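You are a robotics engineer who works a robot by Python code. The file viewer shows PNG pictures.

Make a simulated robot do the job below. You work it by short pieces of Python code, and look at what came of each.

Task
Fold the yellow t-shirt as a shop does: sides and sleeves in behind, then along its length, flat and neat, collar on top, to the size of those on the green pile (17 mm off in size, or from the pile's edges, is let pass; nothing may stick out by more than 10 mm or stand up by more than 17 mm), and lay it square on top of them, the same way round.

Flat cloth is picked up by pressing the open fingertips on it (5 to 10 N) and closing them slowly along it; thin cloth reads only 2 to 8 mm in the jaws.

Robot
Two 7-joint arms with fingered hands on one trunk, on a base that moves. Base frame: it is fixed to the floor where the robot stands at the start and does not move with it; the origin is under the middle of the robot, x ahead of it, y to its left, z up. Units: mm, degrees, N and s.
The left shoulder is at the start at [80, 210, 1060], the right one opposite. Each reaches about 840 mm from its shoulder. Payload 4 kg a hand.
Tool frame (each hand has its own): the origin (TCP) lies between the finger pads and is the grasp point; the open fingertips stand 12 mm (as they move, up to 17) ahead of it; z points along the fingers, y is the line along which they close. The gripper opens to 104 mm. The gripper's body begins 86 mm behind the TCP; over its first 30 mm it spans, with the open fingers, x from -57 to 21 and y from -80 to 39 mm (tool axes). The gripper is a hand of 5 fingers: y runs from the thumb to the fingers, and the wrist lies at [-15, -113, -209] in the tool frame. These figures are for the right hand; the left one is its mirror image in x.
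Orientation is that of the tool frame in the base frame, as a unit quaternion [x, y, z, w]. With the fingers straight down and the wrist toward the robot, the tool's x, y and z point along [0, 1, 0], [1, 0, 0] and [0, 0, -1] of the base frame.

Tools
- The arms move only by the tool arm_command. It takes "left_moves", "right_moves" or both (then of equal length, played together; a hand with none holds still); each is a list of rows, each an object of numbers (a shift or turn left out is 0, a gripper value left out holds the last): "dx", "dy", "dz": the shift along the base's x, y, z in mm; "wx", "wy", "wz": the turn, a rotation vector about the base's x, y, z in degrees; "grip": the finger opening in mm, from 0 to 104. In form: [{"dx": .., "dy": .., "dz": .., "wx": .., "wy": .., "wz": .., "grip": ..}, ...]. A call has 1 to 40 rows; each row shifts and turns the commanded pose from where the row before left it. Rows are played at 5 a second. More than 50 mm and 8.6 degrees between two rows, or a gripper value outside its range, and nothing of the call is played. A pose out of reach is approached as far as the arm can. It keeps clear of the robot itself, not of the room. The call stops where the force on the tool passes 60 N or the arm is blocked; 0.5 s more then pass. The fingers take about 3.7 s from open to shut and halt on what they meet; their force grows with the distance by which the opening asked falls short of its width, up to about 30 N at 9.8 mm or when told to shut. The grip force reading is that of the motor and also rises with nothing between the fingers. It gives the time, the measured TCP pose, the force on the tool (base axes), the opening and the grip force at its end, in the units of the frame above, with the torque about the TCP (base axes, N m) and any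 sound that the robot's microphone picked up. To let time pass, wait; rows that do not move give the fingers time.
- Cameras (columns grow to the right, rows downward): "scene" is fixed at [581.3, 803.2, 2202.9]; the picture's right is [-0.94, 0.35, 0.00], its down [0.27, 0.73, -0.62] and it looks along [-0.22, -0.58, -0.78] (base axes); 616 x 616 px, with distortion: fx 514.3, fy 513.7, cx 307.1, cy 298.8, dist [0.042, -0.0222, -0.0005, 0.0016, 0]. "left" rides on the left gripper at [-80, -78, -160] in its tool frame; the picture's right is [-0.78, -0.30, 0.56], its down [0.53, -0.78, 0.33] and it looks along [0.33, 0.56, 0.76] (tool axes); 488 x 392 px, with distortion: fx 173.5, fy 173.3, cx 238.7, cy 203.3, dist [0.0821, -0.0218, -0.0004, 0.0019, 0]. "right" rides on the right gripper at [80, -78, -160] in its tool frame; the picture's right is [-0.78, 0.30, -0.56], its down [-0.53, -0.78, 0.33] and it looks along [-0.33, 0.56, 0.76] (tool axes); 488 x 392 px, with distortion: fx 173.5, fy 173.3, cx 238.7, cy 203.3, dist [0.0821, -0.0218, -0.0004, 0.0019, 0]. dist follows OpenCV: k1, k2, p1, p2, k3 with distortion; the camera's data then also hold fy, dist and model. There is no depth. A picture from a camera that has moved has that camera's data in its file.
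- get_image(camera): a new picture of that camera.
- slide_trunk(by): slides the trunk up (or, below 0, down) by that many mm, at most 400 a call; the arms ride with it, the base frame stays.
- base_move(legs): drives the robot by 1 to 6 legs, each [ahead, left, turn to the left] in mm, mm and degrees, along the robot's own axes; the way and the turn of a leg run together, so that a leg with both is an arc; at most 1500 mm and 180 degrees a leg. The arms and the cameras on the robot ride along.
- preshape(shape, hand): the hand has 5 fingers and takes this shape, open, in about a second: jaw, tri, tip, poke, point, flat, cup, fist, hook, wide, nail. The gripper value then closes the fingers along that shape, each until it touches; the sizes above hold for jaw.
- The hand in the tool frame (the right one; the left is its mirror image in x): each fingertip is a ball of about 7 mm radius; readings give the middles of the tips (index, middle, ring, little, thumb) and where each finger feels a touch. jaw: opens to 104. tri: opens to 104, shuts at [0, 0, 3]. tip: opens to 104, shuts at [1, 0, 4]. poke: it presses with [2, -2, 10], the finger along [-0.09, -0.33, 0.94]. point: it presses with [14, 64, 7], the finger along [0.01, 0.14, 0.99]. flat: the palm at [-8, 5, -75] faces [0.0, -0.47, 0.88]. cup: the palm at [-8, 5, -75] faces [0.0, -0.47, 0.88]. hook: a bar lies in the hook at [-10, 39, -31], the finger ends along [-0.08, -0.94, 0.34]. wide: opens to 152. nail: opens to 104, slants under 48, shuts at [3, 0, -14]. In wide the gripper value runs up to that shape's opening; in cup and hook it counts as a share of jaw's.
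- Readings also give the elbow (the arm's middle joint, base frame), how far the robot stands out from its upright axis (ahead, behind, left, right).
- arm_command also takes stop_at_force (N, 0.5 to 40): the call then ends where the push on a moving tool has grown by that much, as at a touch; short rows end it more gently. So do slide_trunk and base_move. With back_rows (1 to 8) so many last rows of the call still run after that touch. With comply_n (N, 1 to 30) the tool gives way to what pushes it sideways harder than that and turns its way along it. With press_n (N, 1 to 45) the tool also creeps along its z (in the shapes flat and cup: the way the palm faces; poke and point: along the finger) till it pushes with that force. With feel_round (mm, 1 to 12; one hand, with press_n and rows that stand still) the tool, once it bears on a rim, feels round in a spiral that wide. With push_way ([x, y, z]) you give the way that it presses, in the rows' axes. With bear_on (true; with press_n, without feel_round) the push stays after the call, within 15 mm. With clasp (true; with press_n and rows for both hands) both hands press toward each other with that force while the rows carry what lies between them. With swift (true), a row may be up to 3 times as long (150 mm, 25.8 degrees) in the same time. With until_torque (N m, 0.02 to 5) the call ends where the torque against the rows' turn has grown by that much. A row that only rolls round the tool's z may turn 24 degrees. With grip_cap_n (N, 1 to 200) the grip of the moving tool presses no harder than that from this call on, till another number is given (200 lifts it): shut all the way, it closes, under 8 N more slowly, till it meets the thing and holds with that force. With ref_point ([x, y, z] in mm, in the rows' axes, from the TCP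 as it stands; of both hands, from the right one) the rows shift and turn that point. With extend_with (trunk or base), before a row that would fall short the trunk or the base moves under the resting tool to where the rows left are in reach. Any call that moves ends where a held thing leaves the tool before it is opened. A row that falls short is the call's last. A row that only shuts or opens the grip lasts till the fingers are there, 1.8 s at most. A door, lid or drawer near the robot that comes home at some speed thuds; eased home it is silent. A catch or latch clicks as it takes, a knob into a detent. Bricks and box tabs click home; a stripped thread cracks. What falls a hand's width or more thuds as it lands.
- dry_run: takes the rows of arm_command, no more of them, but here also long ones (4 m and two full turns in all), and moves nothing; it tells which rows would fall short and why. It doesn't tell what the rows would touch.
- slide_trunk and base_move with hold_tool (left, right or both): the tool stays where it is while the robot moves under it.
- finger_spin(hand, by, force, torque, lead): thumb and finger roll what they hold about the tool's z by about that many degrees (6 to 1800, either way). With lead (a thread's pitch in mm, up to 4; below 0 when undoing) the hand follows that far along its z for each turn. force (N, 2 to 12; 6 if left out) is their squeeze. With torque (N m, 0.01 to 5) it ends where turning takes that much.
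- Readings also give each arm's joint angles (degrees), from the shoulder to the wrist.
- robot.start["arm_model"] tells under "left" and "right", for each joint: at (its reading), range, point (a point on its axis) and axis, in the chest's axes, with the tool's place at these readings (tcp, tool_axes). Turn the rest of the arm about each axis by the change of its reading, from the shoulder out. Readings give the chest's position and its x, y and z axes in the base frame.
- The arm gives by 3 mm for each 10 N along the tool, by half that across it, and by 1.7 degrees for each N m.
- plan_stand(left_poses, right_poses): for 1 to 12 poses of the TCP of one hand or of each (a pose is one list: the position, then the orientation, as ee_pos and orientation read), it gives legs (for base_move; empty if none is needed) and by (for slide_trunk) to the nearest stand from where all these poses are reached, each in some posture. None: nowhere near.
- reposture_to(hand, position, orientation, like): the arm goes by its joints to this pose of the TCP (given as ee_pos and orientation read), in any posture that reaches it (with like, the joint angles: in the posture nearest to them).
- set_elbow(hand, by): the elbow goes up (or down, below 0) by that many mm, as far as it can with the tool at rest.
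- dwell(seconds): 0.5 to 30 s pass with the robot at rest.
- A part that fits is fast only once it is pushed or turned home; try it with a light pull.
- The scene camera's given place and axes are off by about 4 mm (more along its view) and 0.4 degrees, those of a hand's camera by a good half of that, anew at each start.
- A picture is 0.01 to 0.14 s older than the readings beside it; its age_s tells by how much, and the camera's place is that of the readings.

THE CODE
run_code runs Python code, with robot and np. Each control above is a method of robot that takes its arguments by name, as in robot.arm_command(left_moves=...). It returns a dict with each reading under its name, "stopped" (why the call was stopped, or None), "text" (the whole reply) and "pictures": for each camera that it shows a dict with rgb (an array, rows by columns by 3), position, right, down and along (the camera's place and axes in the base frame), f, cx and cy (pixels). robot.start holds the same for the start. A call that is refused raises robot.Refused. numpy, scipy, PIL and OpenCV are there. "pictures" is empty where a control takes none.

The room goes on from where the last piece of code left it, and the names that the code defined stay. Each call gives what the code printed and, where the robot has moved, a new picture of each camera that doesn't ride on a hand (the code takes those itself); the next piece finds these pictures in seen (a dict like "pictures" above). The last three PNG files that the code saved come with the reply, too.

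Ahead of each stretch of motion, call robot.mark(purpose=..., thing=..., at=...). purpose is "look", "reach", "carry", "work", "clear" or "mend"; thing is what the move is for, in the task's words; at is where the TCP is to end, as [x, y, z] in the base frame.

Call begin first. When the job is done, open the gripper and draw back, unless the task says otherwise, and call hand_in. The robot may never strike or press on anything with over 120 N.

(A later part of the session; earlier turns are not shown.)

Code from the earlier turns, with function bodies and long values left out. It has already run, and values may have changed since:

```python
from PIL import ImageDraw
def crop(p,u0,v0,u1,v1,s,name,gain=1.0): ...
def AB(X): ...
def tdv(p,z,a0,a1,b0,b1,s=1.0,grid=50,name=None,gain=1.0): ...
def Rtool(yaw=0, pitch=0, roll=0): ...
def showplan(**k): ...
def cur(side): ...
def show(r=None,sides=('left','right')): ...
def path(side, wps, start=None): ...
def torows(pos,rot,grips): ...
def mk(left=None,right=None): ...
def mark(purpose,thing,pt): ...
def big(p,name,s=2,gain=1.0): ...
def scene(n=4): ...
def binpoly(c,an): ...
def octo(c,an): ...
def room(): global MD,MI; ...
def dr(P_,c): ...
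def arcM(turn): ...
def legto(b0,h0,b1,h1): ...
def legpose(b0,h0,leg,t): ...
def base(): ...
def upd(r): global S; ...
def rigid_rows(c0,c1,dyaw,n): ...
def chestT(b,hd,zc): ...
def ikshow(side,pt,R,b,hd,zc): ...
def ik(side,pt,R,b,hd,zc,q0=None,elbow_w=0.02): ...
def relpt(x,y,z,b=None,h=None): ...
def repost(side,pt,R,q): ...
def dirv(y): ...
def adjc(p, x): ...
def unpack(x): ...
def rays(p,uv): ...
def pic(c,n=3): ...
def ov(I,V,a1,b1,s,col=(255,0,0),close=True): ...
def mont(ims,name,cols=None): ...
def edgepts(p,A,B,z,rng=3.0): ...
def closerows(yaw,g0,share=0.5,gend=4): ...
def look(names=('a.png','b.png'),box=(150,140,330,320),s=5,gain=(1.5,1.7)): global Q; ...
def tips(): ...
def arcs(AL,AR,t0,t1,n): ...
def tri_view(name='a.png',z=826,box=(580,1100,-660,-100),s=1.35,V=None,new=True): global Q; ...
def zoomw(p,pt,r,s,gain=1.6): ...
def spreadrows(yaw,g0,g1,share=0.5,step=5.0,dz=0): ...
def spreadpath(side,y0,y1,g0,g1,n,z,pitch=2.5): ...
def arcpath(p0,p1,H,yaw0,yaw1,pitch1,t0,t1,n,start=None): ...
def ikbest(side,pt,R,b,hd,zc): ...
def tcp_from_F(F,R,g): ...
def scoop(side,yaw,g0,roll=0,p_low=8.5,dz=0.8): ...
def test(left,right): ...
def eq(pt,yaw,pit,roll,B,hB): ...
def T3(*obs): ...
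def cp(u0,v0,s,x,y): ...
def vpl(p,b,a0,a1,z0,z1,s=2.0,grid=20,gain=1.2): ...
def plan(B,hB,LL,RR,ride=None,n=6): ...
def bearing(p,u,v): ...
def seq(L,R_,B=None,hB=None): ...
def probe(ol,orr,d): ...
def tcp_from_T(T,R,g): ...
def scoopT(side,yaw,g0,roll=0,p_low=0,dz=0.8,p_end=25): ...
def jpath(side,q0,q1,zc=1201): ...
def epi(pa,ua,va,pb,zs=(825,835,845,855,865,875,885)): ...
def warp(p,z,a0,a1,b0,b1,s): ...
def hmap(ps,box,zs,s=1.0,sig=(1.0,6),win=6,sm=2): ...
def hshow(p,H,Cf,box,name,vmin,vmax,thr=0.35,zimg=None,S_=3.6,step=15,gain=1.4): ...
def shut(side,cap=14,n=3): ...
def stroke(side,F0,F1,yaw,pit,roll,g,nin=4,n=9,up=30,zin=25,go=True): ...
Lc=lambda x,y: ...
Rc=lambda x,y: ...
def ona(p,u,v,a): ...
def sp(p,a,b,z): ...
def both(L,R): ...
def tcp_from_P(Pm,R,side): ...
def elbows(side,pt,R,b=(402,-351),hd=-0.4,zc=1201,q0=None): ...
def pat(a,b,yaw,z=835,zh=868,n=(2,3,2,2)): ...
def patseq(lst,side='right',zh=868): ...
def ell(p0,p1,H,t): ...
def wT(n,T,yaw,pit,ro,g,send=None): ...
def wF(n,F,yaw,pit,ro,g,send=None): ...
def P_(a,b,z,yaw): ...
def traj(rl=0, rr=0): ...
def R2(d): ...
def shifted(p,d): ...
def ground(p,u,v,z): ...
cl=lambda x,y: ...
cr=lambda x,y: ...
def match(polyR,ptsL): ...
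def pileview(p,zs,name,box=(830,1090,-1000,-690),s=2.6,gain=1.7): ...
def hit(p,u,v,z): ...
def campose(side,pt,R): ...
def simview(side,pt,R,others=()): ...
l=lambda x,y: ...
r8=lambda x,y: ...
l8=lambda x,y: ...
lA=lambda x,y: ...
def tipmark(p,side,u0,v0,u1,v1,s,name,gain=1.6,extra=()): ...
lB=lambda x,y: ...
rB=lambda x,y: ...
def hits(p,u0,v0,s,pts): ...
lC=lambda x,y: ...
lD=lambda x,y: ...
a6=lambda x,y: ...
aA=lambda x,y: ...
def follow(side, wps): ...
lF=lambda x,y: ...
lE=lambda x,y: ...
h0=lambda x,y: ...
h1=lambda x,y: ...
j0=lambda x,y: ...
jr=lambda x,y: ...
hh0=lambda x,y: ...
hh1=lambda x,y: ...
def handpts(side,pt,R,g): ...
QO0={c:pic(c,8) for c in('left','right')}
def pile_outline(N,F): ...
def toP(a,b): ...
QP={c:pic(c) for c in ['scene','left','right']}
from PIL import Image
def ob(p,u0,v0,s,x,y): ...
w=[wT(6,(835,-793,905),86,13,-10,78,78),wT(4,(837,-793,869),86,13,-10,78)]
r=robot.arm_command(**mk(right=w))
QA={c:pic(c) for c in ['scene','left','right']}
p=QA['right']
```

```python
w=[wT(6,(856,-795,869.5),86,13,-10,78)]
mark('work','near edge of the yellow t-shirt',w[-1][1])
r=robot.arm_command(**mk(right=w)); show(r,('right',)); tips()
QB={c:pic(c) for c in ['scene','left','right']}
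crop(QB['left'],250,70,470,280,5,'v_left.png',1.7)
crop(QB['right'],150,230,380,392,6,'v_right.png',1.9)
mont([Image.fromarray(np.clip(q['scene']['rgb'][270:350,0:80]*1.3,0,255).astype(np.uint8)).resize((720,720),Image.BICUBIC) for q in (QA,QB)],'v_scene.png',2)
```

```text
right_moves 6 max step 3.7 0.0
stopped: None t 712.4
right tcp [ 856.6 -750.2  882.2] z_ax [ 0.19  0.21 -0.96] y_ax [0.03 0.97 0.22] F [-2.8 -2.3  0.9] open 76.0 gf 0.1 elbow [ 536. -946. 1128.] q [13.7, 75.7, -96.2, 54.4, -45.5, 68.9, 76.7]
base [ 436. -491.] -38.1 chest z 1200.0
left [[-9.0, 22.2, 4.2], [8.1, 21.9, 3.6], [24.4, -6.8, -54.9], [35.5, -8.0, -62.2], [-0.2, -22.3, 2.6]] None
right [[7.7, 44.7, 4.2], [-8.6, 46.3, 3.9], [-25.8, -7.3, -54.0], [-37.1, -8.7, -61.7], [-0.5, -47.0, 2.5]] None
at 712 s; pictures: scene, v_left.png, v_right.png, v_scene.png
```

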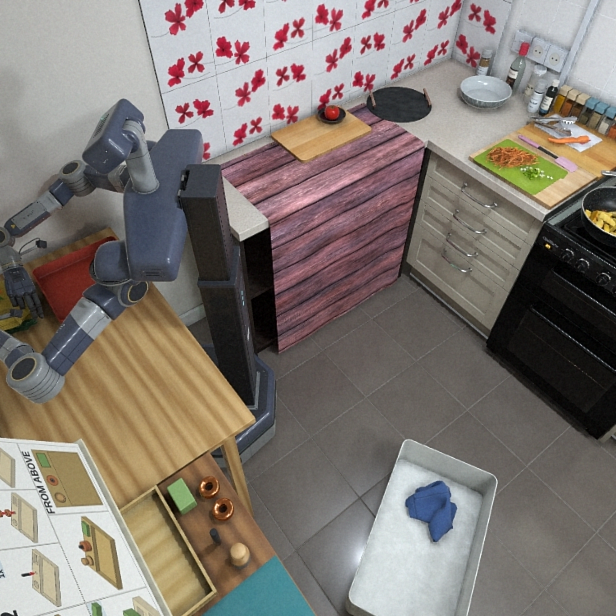

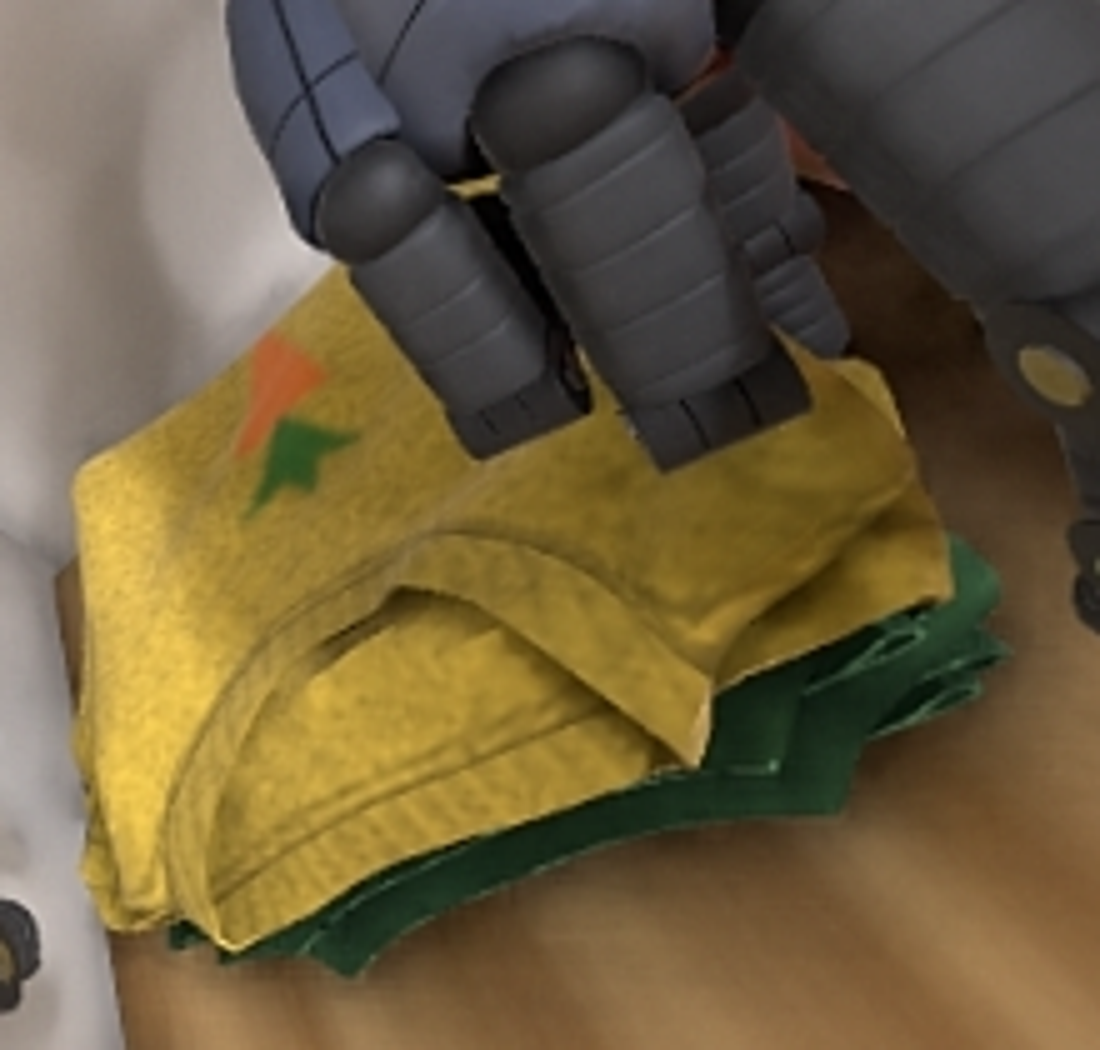

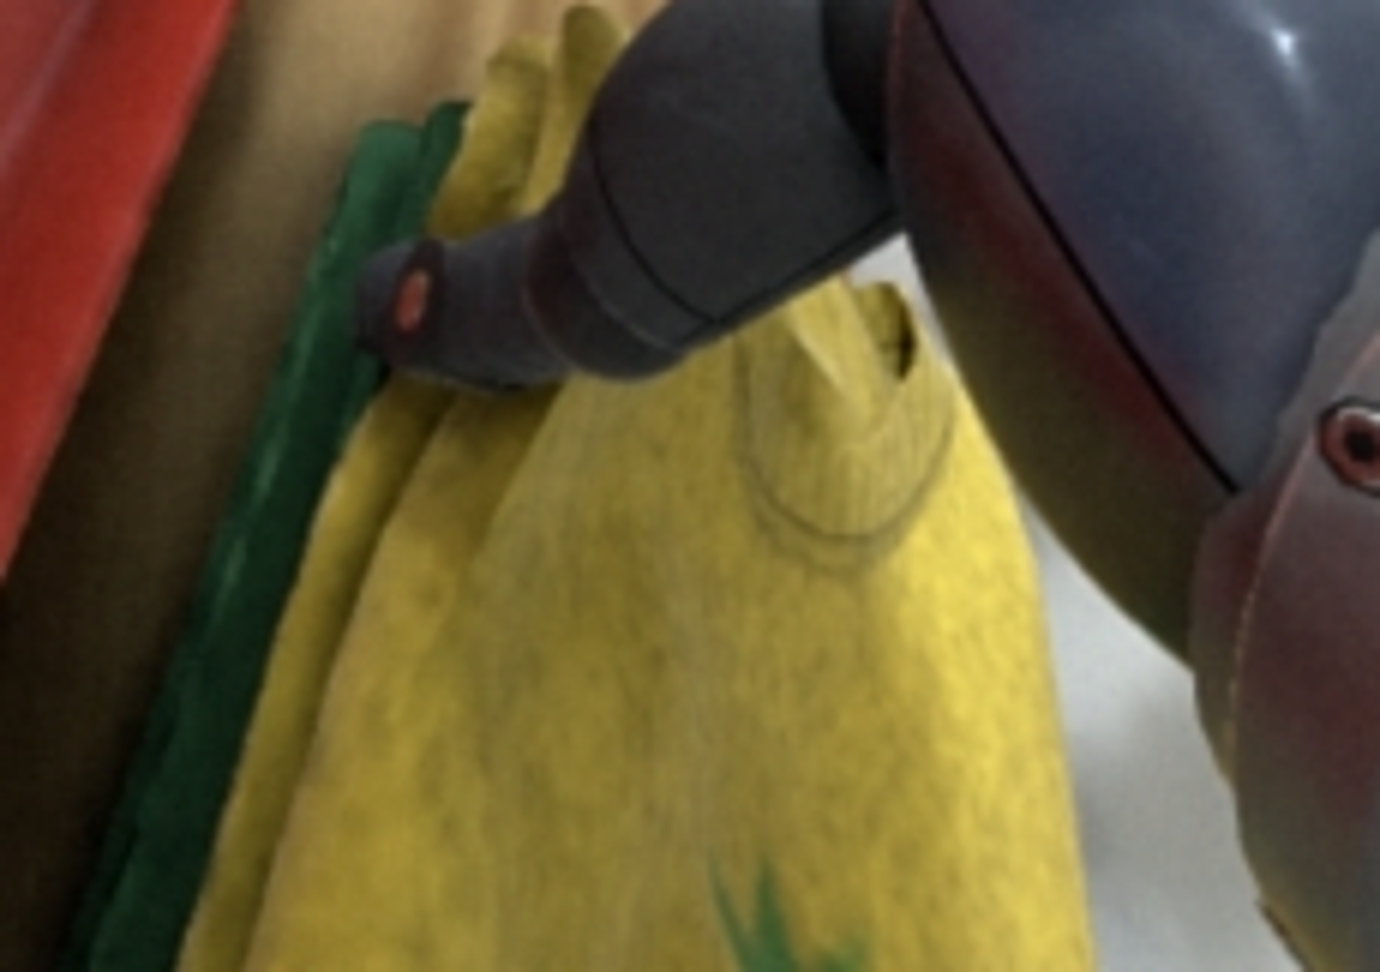

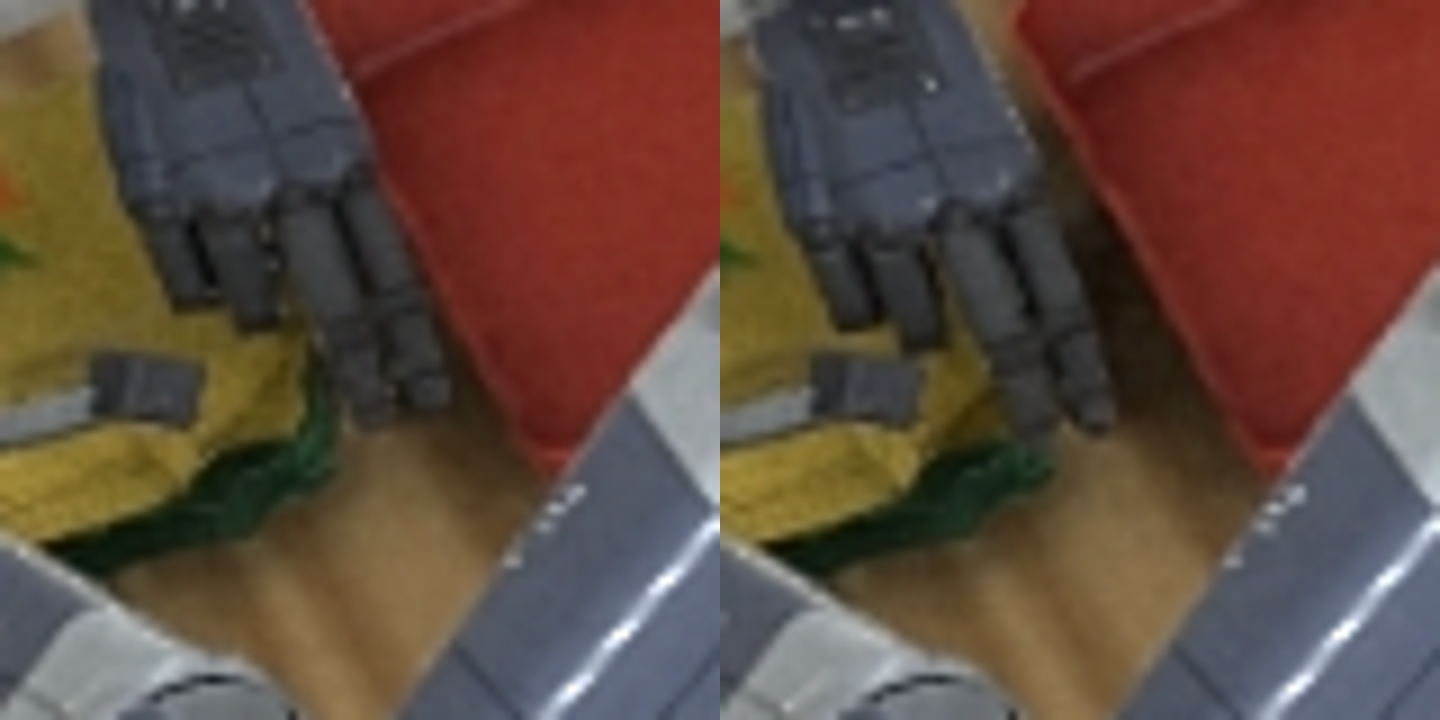

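```python
def campos(side,pt,R): return (np.array(pt)+AB(R@np.array([-80 if side=='left' else 80,-78,-160.]))).round()
for yaw,pit,ro in [(-96,-10,0),(-96,-5,8),(-96,0,10),(-96,10,10),(-96,-10,12)]:
    w=[wT(6,(945,-880,935),yaw,pit,ro,40,40),wT(3,(935,-912,905),yaw,pit,ro,40),wT(3,(935,-912,880),yaw,pit,ro,40)]
    print(yaw,pit,ro,'cam',campos('left',w[-1][1],w[-1][2])); follow('left',w); print(robot.dry_run(**mk(left=w))['text'].split('left fingertips')[0][:400])
for pt,o in [((750,-860,960),(86,-15,-12)),((740,-850,950),(86,-10,-5)),((760,-850,950),(86,-20,-10))]:
    R=Rtool(*o); w=[(2,(840,-750,884),cur('right')[1]),(3,(830,-760,925),cur('right')[1]),(6,pt,R)]; print(pt,o,'cam',campos('right',pt,R)); follow('right',w)
```

```text
-96 -10 0 cam [ 858. -882. 1049.]
left q [-17.  81. -97.   2. 116. -60. -45.] elbow/wrist end (array([ 812., -605., 1154.]), array([ 954., -865., 1103.])) min b elbow -605.0 min z 1154.0
left_moves 12 max step 41.7 6.1
every row is in reach

-96 -5 8 cam [ 837. -865. 1033.]
left q [  -4.   83. -103.   31.  105.  -45.  -29.] elbow/wrist end (array([ 861., -558., 1167.]), array([ 927., -843., 1098.])) min b elbow -558.0 min z 1167.0
left_moves 12 max step 41.7 4.9
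every row is in reach

-96 0 10 cam [ 834. -850. 1026.]
left q [   1.   83. -104.   40.  102.  -38.  -26.] elbow/wrist end (array([ 876., -537., 1167.]), array([ 922., -824., 1091.])) min b elbow -537.0 min z 1167.0
left_moves 12 max step 41.7 4.0
every row is in reach

-96 10 10 cam [ 839. -823. 1015.]
left q [   9.   80. -102.   49.  102.  -28.  -30.] elbow/wrist end (array([ 894., -501., 1152.]), array([ 929., -789., 1073.])) min b elbow -501.0 min z 1152.0
left_moves 12 max step 41.6 2.7
every row is in reach

-96 -10 12 cam [ 825. -879. 1028.]
left q [  -8.   83. -105.   28.  100.  -48.  -25.] elbow/wrist end (array([ 847., -575., 1171.]), array([ 908., -861., 1101.])) min b elbow -575.0 min z 1171.0
left_moves 12 max step 41.7 5.5
every row is in reach

(750, -860, 960) (86, -15, -12) cam [ 633. -886. 1114.]
right q [  36.  100. -103.   88.  -59.   62.   96.] elbow/wrist end (array([ 430., -991., 1256.]), array([ 713., -913., 1189.])) min b elbow -991.0 min z 1128.0
(740, -850, 950) (86, -10, -5) cam [ 642. -892. 1113.]
right q [  33.   97. -103.   82.  -54.   69.   94.] elbow/wrist end (array([ 444., -991., 1240.]), array([ 730., -925., 1176.])) min b elbow -991.0 min z 1128.0
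(760, -850, 950) (86, -20, -10) cam [ 649. -861. 1110.]
right q [  30.  102. -106.   87.  -62.   60.  103.] elbow/wrist end (array([ 460., -981., 1269.]), array([ 732., -883., 1184.])) min b elbow -981.0 min z 1128.0
at 712 s; pictures: scene
```

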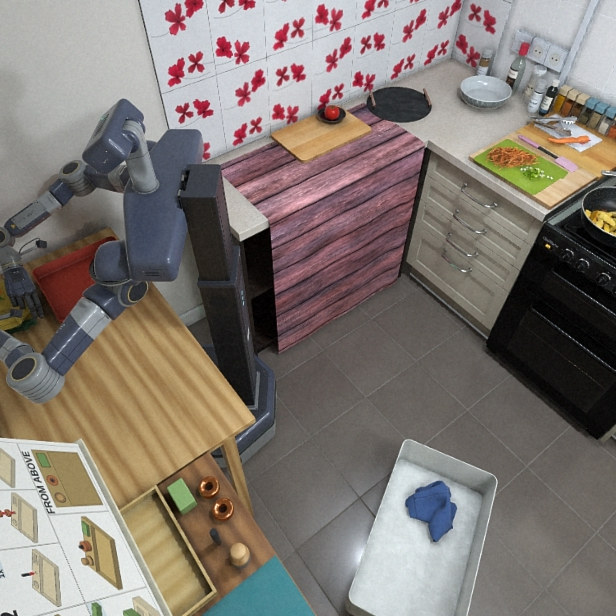

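```python
Rr0=cur('right')[1]
for pt,o in [((730,-760,965),(55,-10,-10)),((730,-780,965),(70,-20,-10)),((740,-790,965),(86,-24,-10)),((730,-740,965),(30,0,0))]:
    R=Rtool(*o); w=[(2,(843,-750,884),Rr0),(2,(838,-752,925),Rr0),(8,pt,R)]; print(pt,o,'cam',campos('right',pt,R)); follow('right',w); mk(right=w)
```

```text
(730, -760, 965) (55, -10, -10) cam [ 613. -738. 1120.]
right q [  29.  117. -114.  109.  -63.   32.  149.] elbow/wrist end (array([ 453., -953., 1344.]), array([ 667., -808., 1190.])) min b elbow -981.0 min z 1128.0
right_moves 12 max step 22.5 5.2
(730, -780, 965) (70, -20, -10) cam [ 621. -760. 1125.]
right q [  26.  114. -111.  103.  -65.   47.  136.] elbow/wrist end (array([ 468., -956., 1328.]), array([ 694., -804., 1199.])) min b elbow -974.0 min z 1128.0
right_moves 12 max step 22.5 4.9
(740, -790, 965) (86, -24, -10) cam [ 630. -789. 1126.]
right q [  25.  110. -108.   99.  -65.   55.  119.] elbow/wrist end (array([ 478., -961., 1308.]), array([ 712., -807., 1201.])) min b elbow -970.0 min z 1128.0
right_moves 12 max step 22.5 4.6
(730, -740, 965) (30, 0, 0) cam [ 622. -710. 1125.]
right q [  27.  124. -125.  114.  -58.   12.  172.] elbow/wrist end (array([ 454., -929., 1378.]), array([ 639., -810., 1174.])) min b elbow -987.0 min z 1128.0
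right_moves 12 max step 22.5 7.4
at 712 s; pictures: none, as the robot has not moved
```

```python
Rl0=cur('left')[1]; pl0=cur('left')[0]
wr=[(2,(843,-750,884),Rr0),(2,(838,-752,925),Rr0),(6,(742,-790,965),Rtool(86,-24,-10),56),(4,None,None)]
wl=[(4,None,None),wT(10,(938,-900,935),-96,-5,6,38,38)]
follow('left',wl)
mark('reach','fold edge of the yellow t-shirt',wl[-1][1])
r=robot.arm_command(**mk(left=wl,right=wr)); show(r); tips()
QC={c:pic(c) for c in ['scene','left','right']}
print(AB(QC['left']['position']).round())
tipmark(QC['left'],'left',170,130,450,392,4.5,'v_left.png',1.7)
crop(QC['right'],165,190,315,345,7,'v_right.png',1.9)
pileview(QC['left'],[852,868,880,892],'v_scene.png',box=(820,1060,-990,-720),s=2.8)
```

```text
left q [   0.   89. -103.   37.  108.  -50.  -27.] elbow/wrist end (array([ 876., -541., 1200.]), array([ 937., -831., 1154.])) min b elbow -541.0 min z 1150.0
left_moves 14 max step 34.0 3.0
right_moves 14 max step 25.6 6.2
stopped: None t 715.8
left tcp [ 935.1 -927.   935.4] z_ax [ 0.12  0.07 -0.99] y_ax [-0.09 -0.99 -0.08] F [ 0.7 -0.  -1.9] open 34.6 gf 0.1 elbow [ 886. -536. 1205.] q [2.2, 90.0, -103.2, 41.9, 106.0, -48.9, -23.1]
right tcp [ 742.  -791.   965.8] z_ax [ 0.13 -0.41 -0.9 ] y_ax [ 0.14  0.91 -0.4 ] F [-0.8 -0.5 -0.4] open 55.1 gf 0.1 elbow [ 478. -966. 1306.] q [25.8, 109.6, -106.5, 100.4, -66.5, 55.4, 121.1]
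base [ 436. -491.] -38.1 chest z 1200.0
left [[-9.0, 26.2, 3.7], [7.2, 26.1, 4.4], [24.4, -6.8, -54.9], [35.5, -8.0, -62.2], [-0.2, -27.1, 3.3]] None
right [[9.4, 34.9, 4.5], [-9.2, 35.0, 4.4], [-25.8, -7.3, -54.0], [-35.8, -8.3, -61.1], [-0.4, -35.9, 2.8]] None
[ 845. -858. 1090.]
Traceback (most recent call last):
  File "code354", line 9, in <module>
    tipmark(QC['left'],'left',170,130,450,392,4.5,'v_left.png',1.7)
    ~~~~~~~^^^^^^^^^^^^^^^^^^^^^^^^^^^^^^^^^^^^^^^^^^^^^^^^^^^^^^^^
  File "code295", line 3, in tipmark
    crop(p,u0,v0,u1,v1,s,name,gain); I=Image.open(name); d=ImageDraw.Draw(I)
    ~~~~^^^^^^^^^^^^^^^^^^^^^^^^^^^
  File "code4", line 19, in crop
    Image.fromarray(a).resize(((u1-u0)*s,(v1-v0)*s),Image.BICUBIC).save(name)
    ~~~~~~~~~~~~~~~~~~~~~~~~~^^^^^^^^^^^^^^^^^^^^^^^^^^^^^^^^^^^^^
TypeError: 'float' object cannot be interpreted as an integer
at 716 s; pictures: scene
```

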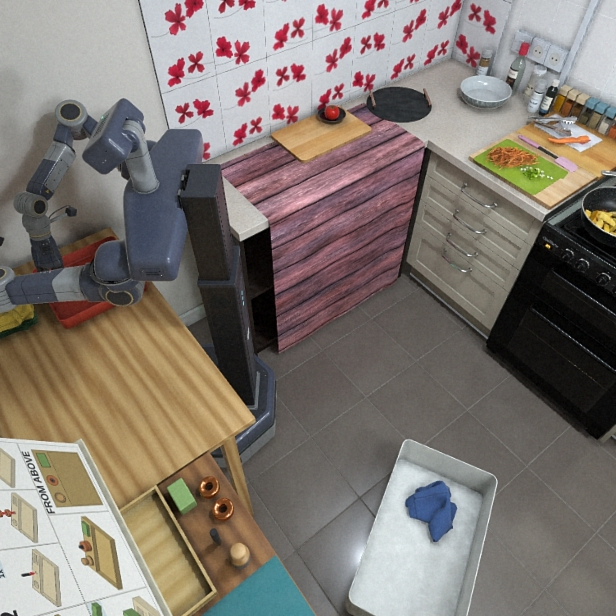

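```python
tipmark(QC['left'],'left',170,150,420,392,4,'v_left.png',1.7)
crop(QC['right'],165,170,315,325,7,'v_right.png',1.9)
pileview(QC['left'],[852,868,880,892],'v_scene.png',box=(820,1060,-990,-720),s=2.8)
```

```text
at 716 s; pictures: v_left.png, v_right.png, v_scene.png
```

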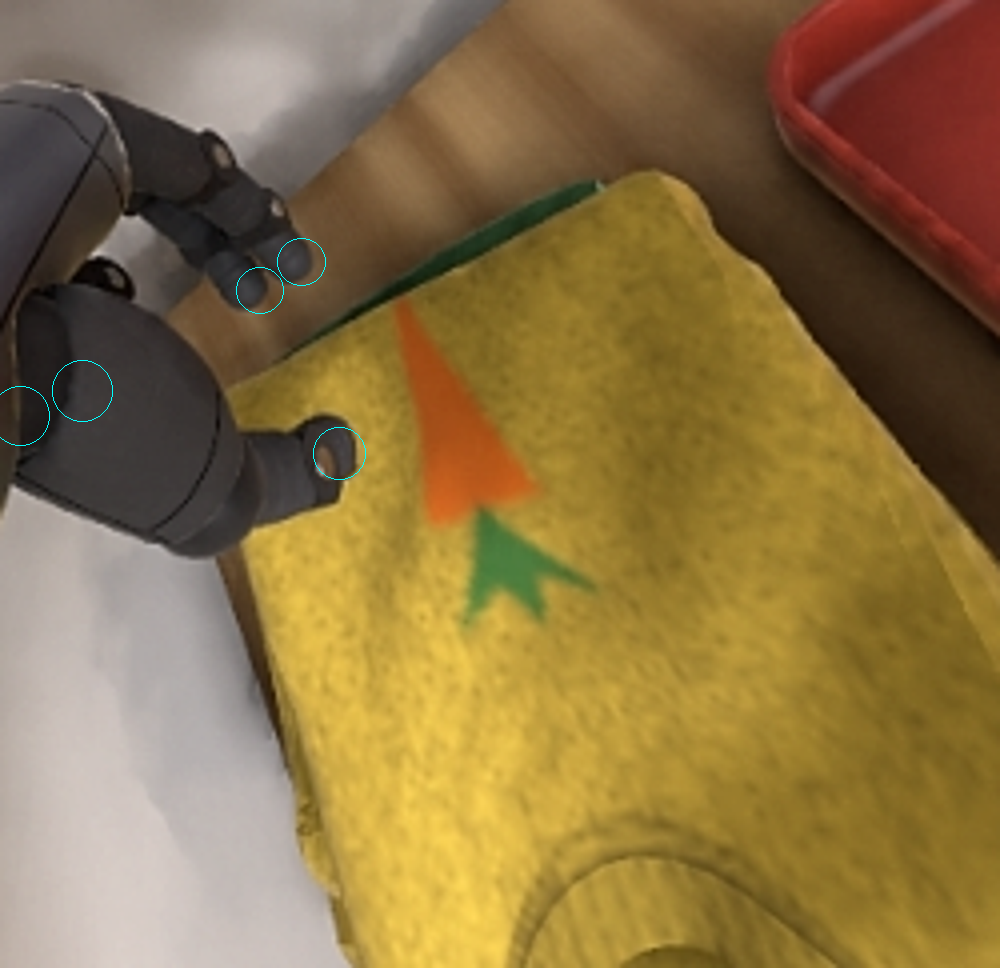

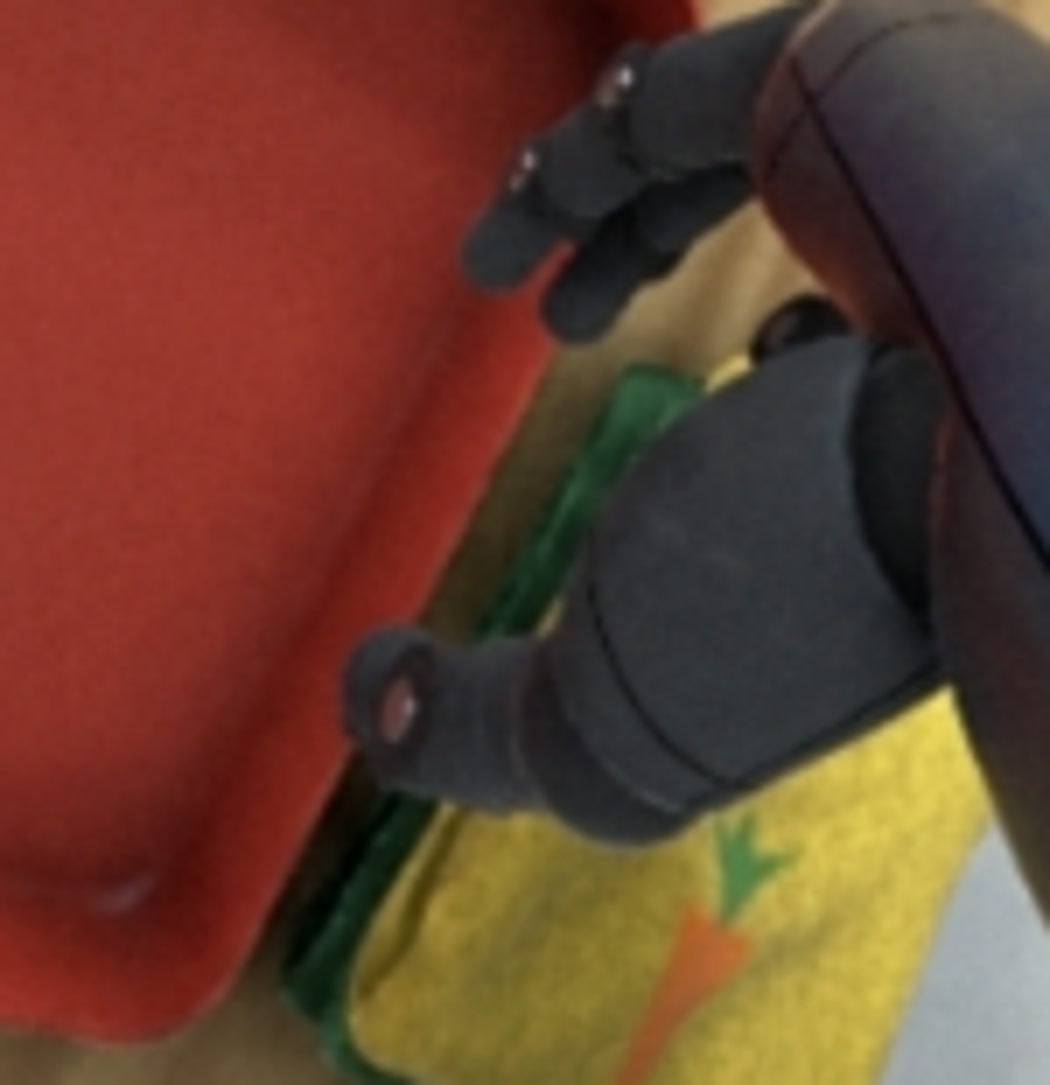

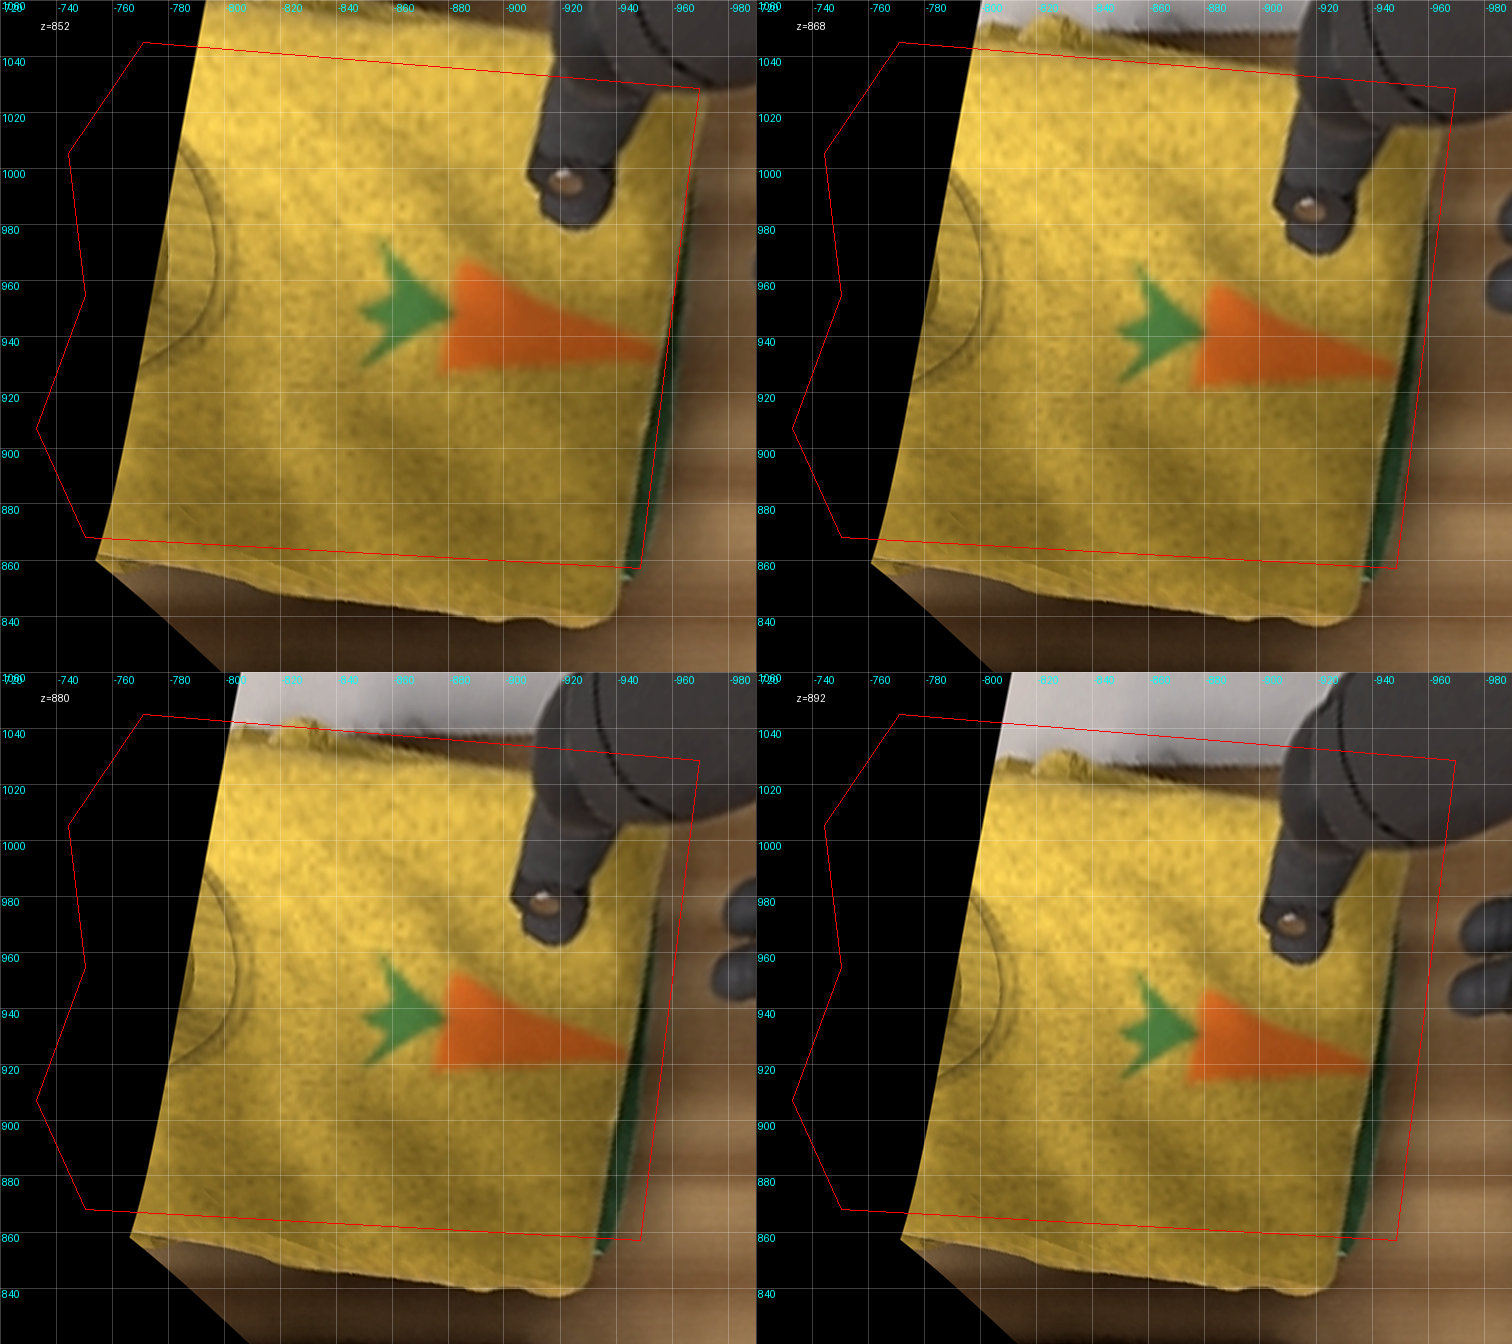

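```python
crop(QC['left'],215,290,285,392,10,'v_left.png',1.7)
crop(QP['left'],245,150,305,270,9,'v_right.png',1.7)
ims=[]
for q in (QC,QP,QO0):
    print(AB(q['left']['position']).round())
    for z in (868,880):
        I=tdv(q['left'],z,990,1070,-920,-740,4,grid=20,gain=1.7); ImageDraw.Draw(I).text((40,20),'z=%d'%z); ims.append(I)
mont(ims,'v_scene.png',2)
```

```text
[ 845. -858. 1090.]
[ 903. -618. 1039.]
[ 924. -661.  979.]
at 716 s; pictures: v_left.png, v_right.png, v_scene.png
```

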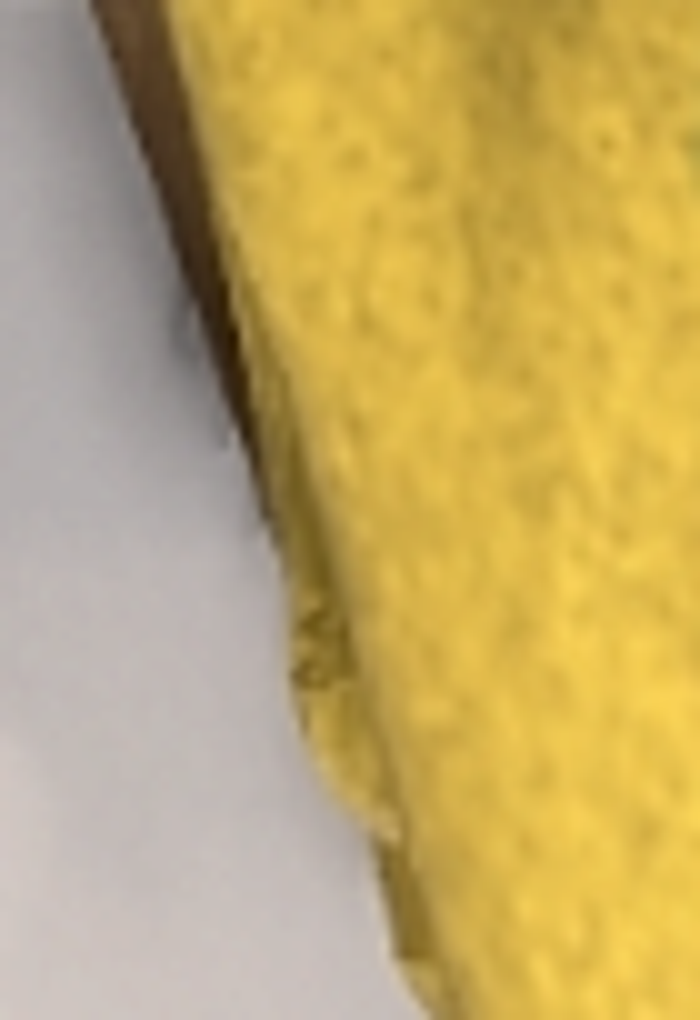

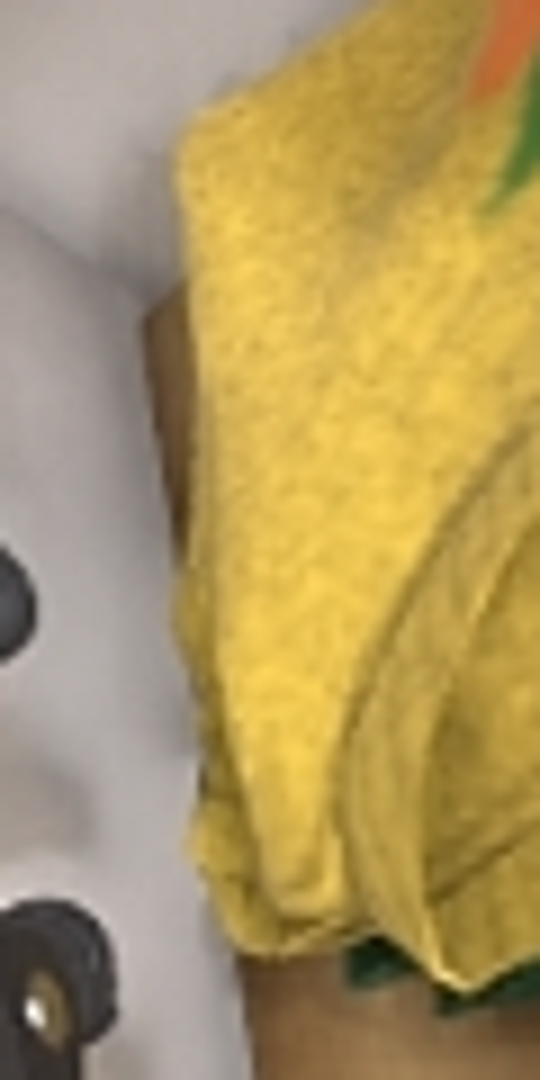

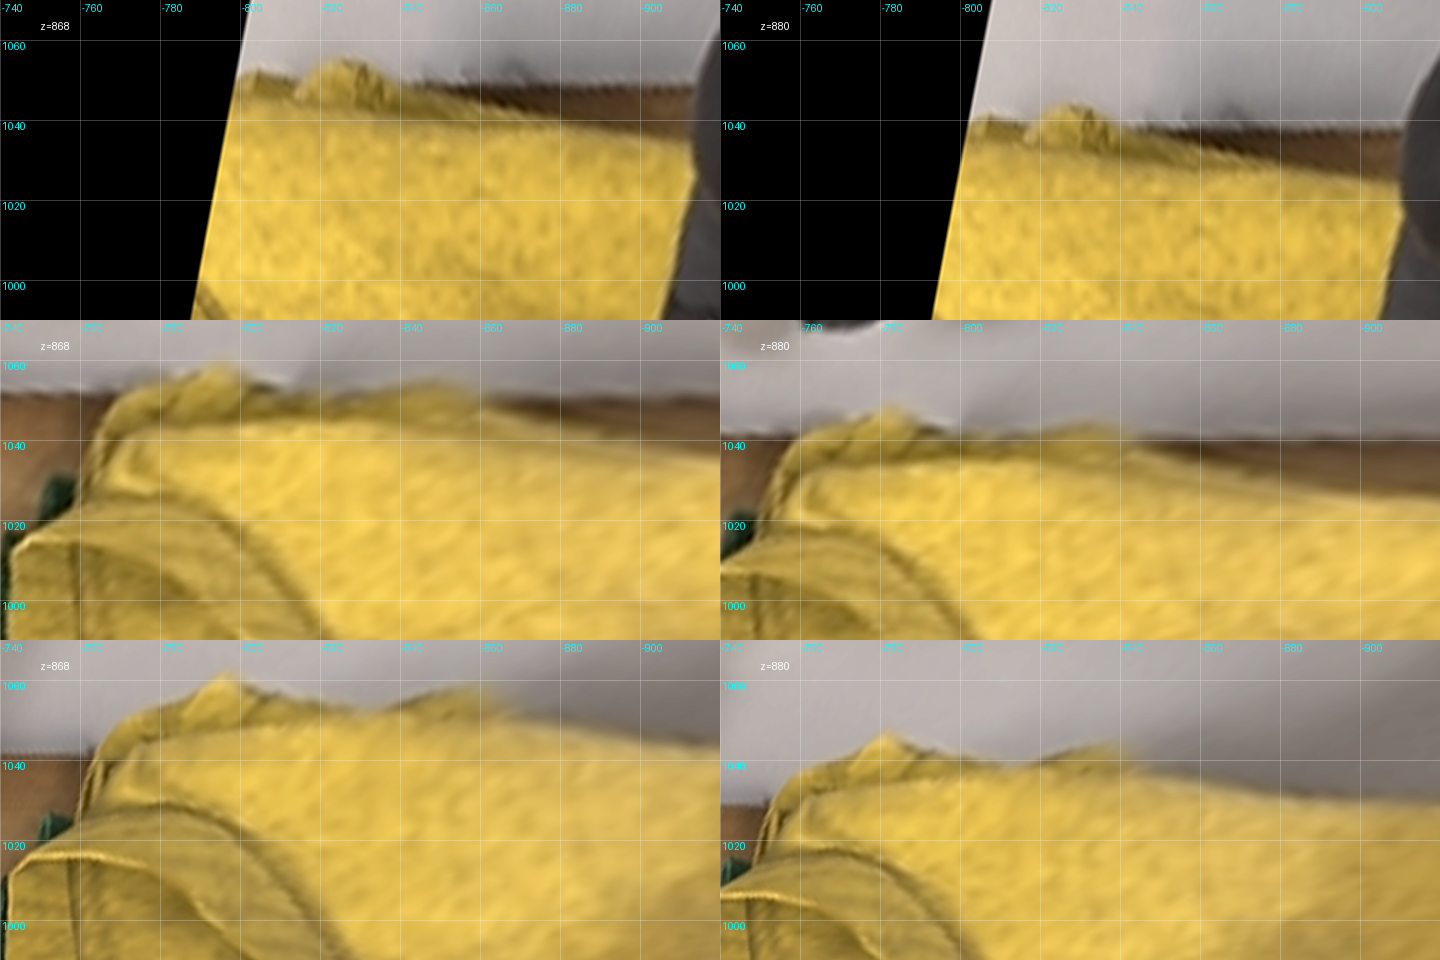

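```python
O=(-97,-9,8)
w=[wT(3,(927,-917,905),*O,28,28),wT(4,(927,-917,882.5),*O,28)]
w2=w+[wT(4,(927,-917,882.5),*O,6),wT(4,(940,-932,889),*O,6),wT(4,(940,-932,884),*O,28)]
follow('left',w2); test(w2,None); print(handpts('left',w[-1][1],w[-1][2],28).round().tolist())
mark('reach','fold edge of the yellow t-shirt',w[-1][1])
r=robot.arm_command(**mk(left=w)); show(r,('left',)); tips()
QD={c:pic(c) for c in ['scene','left','right']}
tipmark(QD['left'],'left',170,150,420,392,4,'v_left.png',1.7)
crop(QD['right'],165,230,315,385,7,'v_right.png',1.9)
```

```text
left q [ -15.   82. -100.   12.  109.  -53.  -39.] elbow/wrist end (array([ 822., -598., 1162.]), array([ 931., -873., 1107.])) min b elbow -598.0 min z 1162.0
left_moves 19 max step 14.1 1.5
every row is in reach

[[932.0, -959.0, 875.0, 7.0], [914.0, -957.0, 873.0, 7.0], [928.0, -986.0, 901.0, 11.0], [946.0, -973.0, 908.0, 10.0], [961.0, -969.0, 922.0, 9.0], [960.0, -979.0, 953.0, 10.0], [968.0, -966.0, 966.0, 0.0], [966.0, -941.0, 1000.0, 0.0], [927.0, -917.0, 882.0, 7.0], [926.0, -906.0, 898.0, 11.0], [931.0, -892.0, 950.0, 22.0], [918.0, -858.0, 1105.0, 48.0]]
left_moves 7 max step 14.1 1.5
stopped: None t 717.9
left tcp [ 923.6 -938.7  880.6] z_ax [ 0.15  0.15 -0.98] y_ax [-0.09 -0.98 -0.16] F [ 1.1  0.6 -1.3] open 27.4 gf 0.1 elbow [ 862. -568. 1175.] q [-5.6, 84.2, -104.0, 32.2, 102.7, -49.1, -24.9]
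base [ 436. -491.] -38.1 chest z 1199.9
left [[-7.6, 21.0, 3.9], [8.9, 20.9, 4.2], [24.4, -6.8, -54.9], [35.5, -8.0, -62.2], [-0.9, -21.8, 3.0]] None
right [[9.4, 34.9, 4.5], [-9.2, 35.0, 4.4], [-25.8, -7.3, -54.0], [-35.8, -8.3, -61.1], [-0.4, -35.9, 2.8]] None
at 718 s; pictures: scene, v_left.png, v_right.png
```

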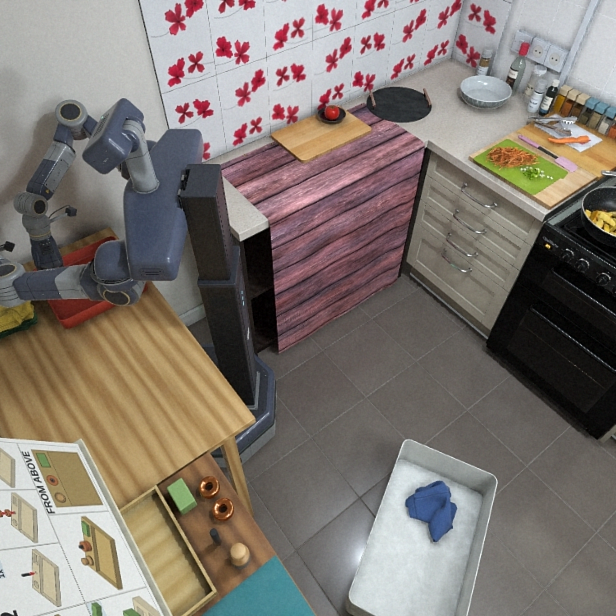

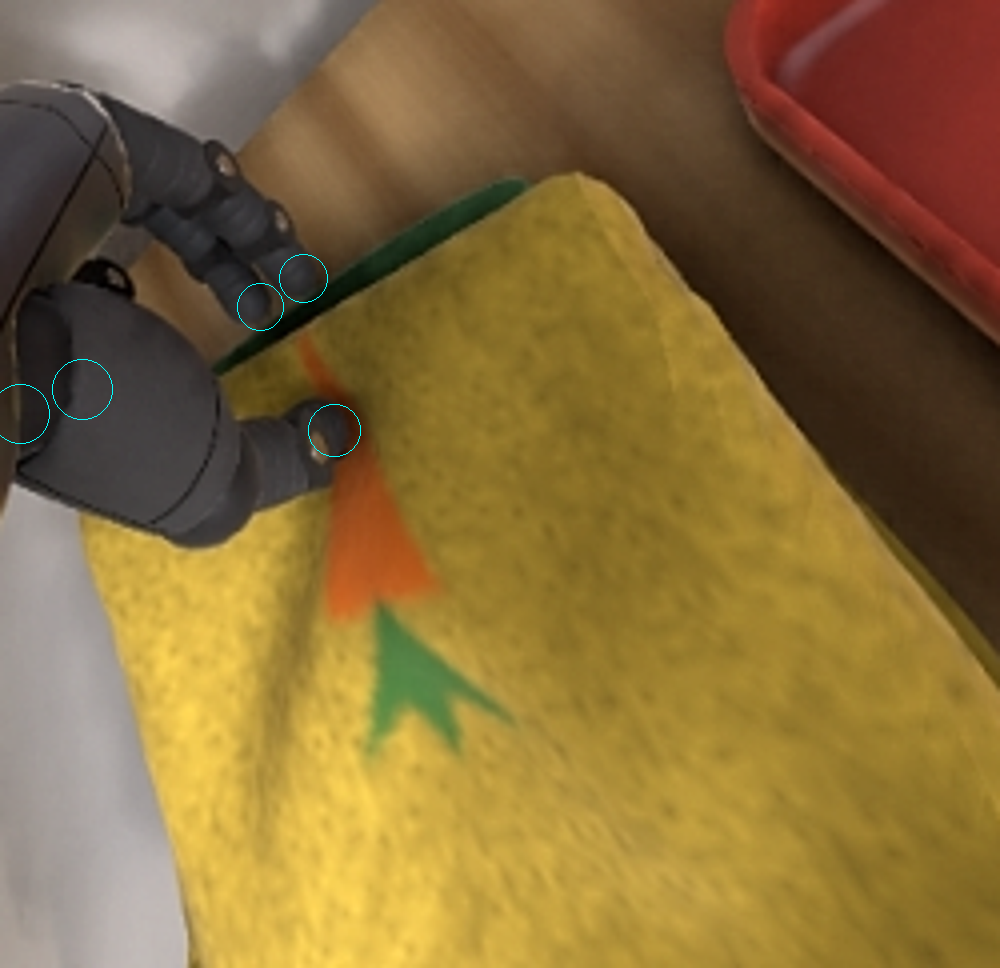

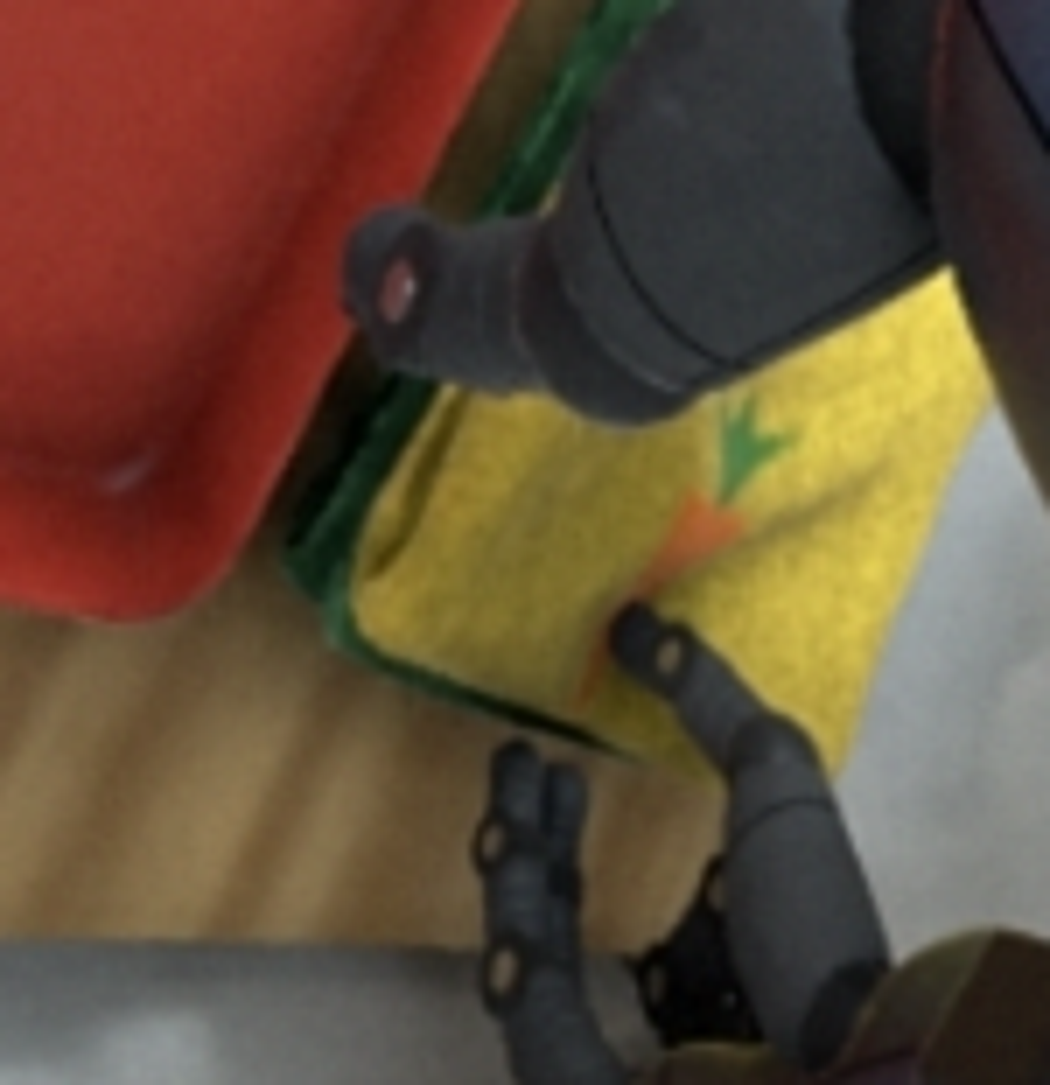

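```python
pileview(QD['left'],[852,868,876,886],'v_scene.png',box=(820,1060,-990,-780),s=3)
```

```text
at 718 s; pictures: v_scene.png
```

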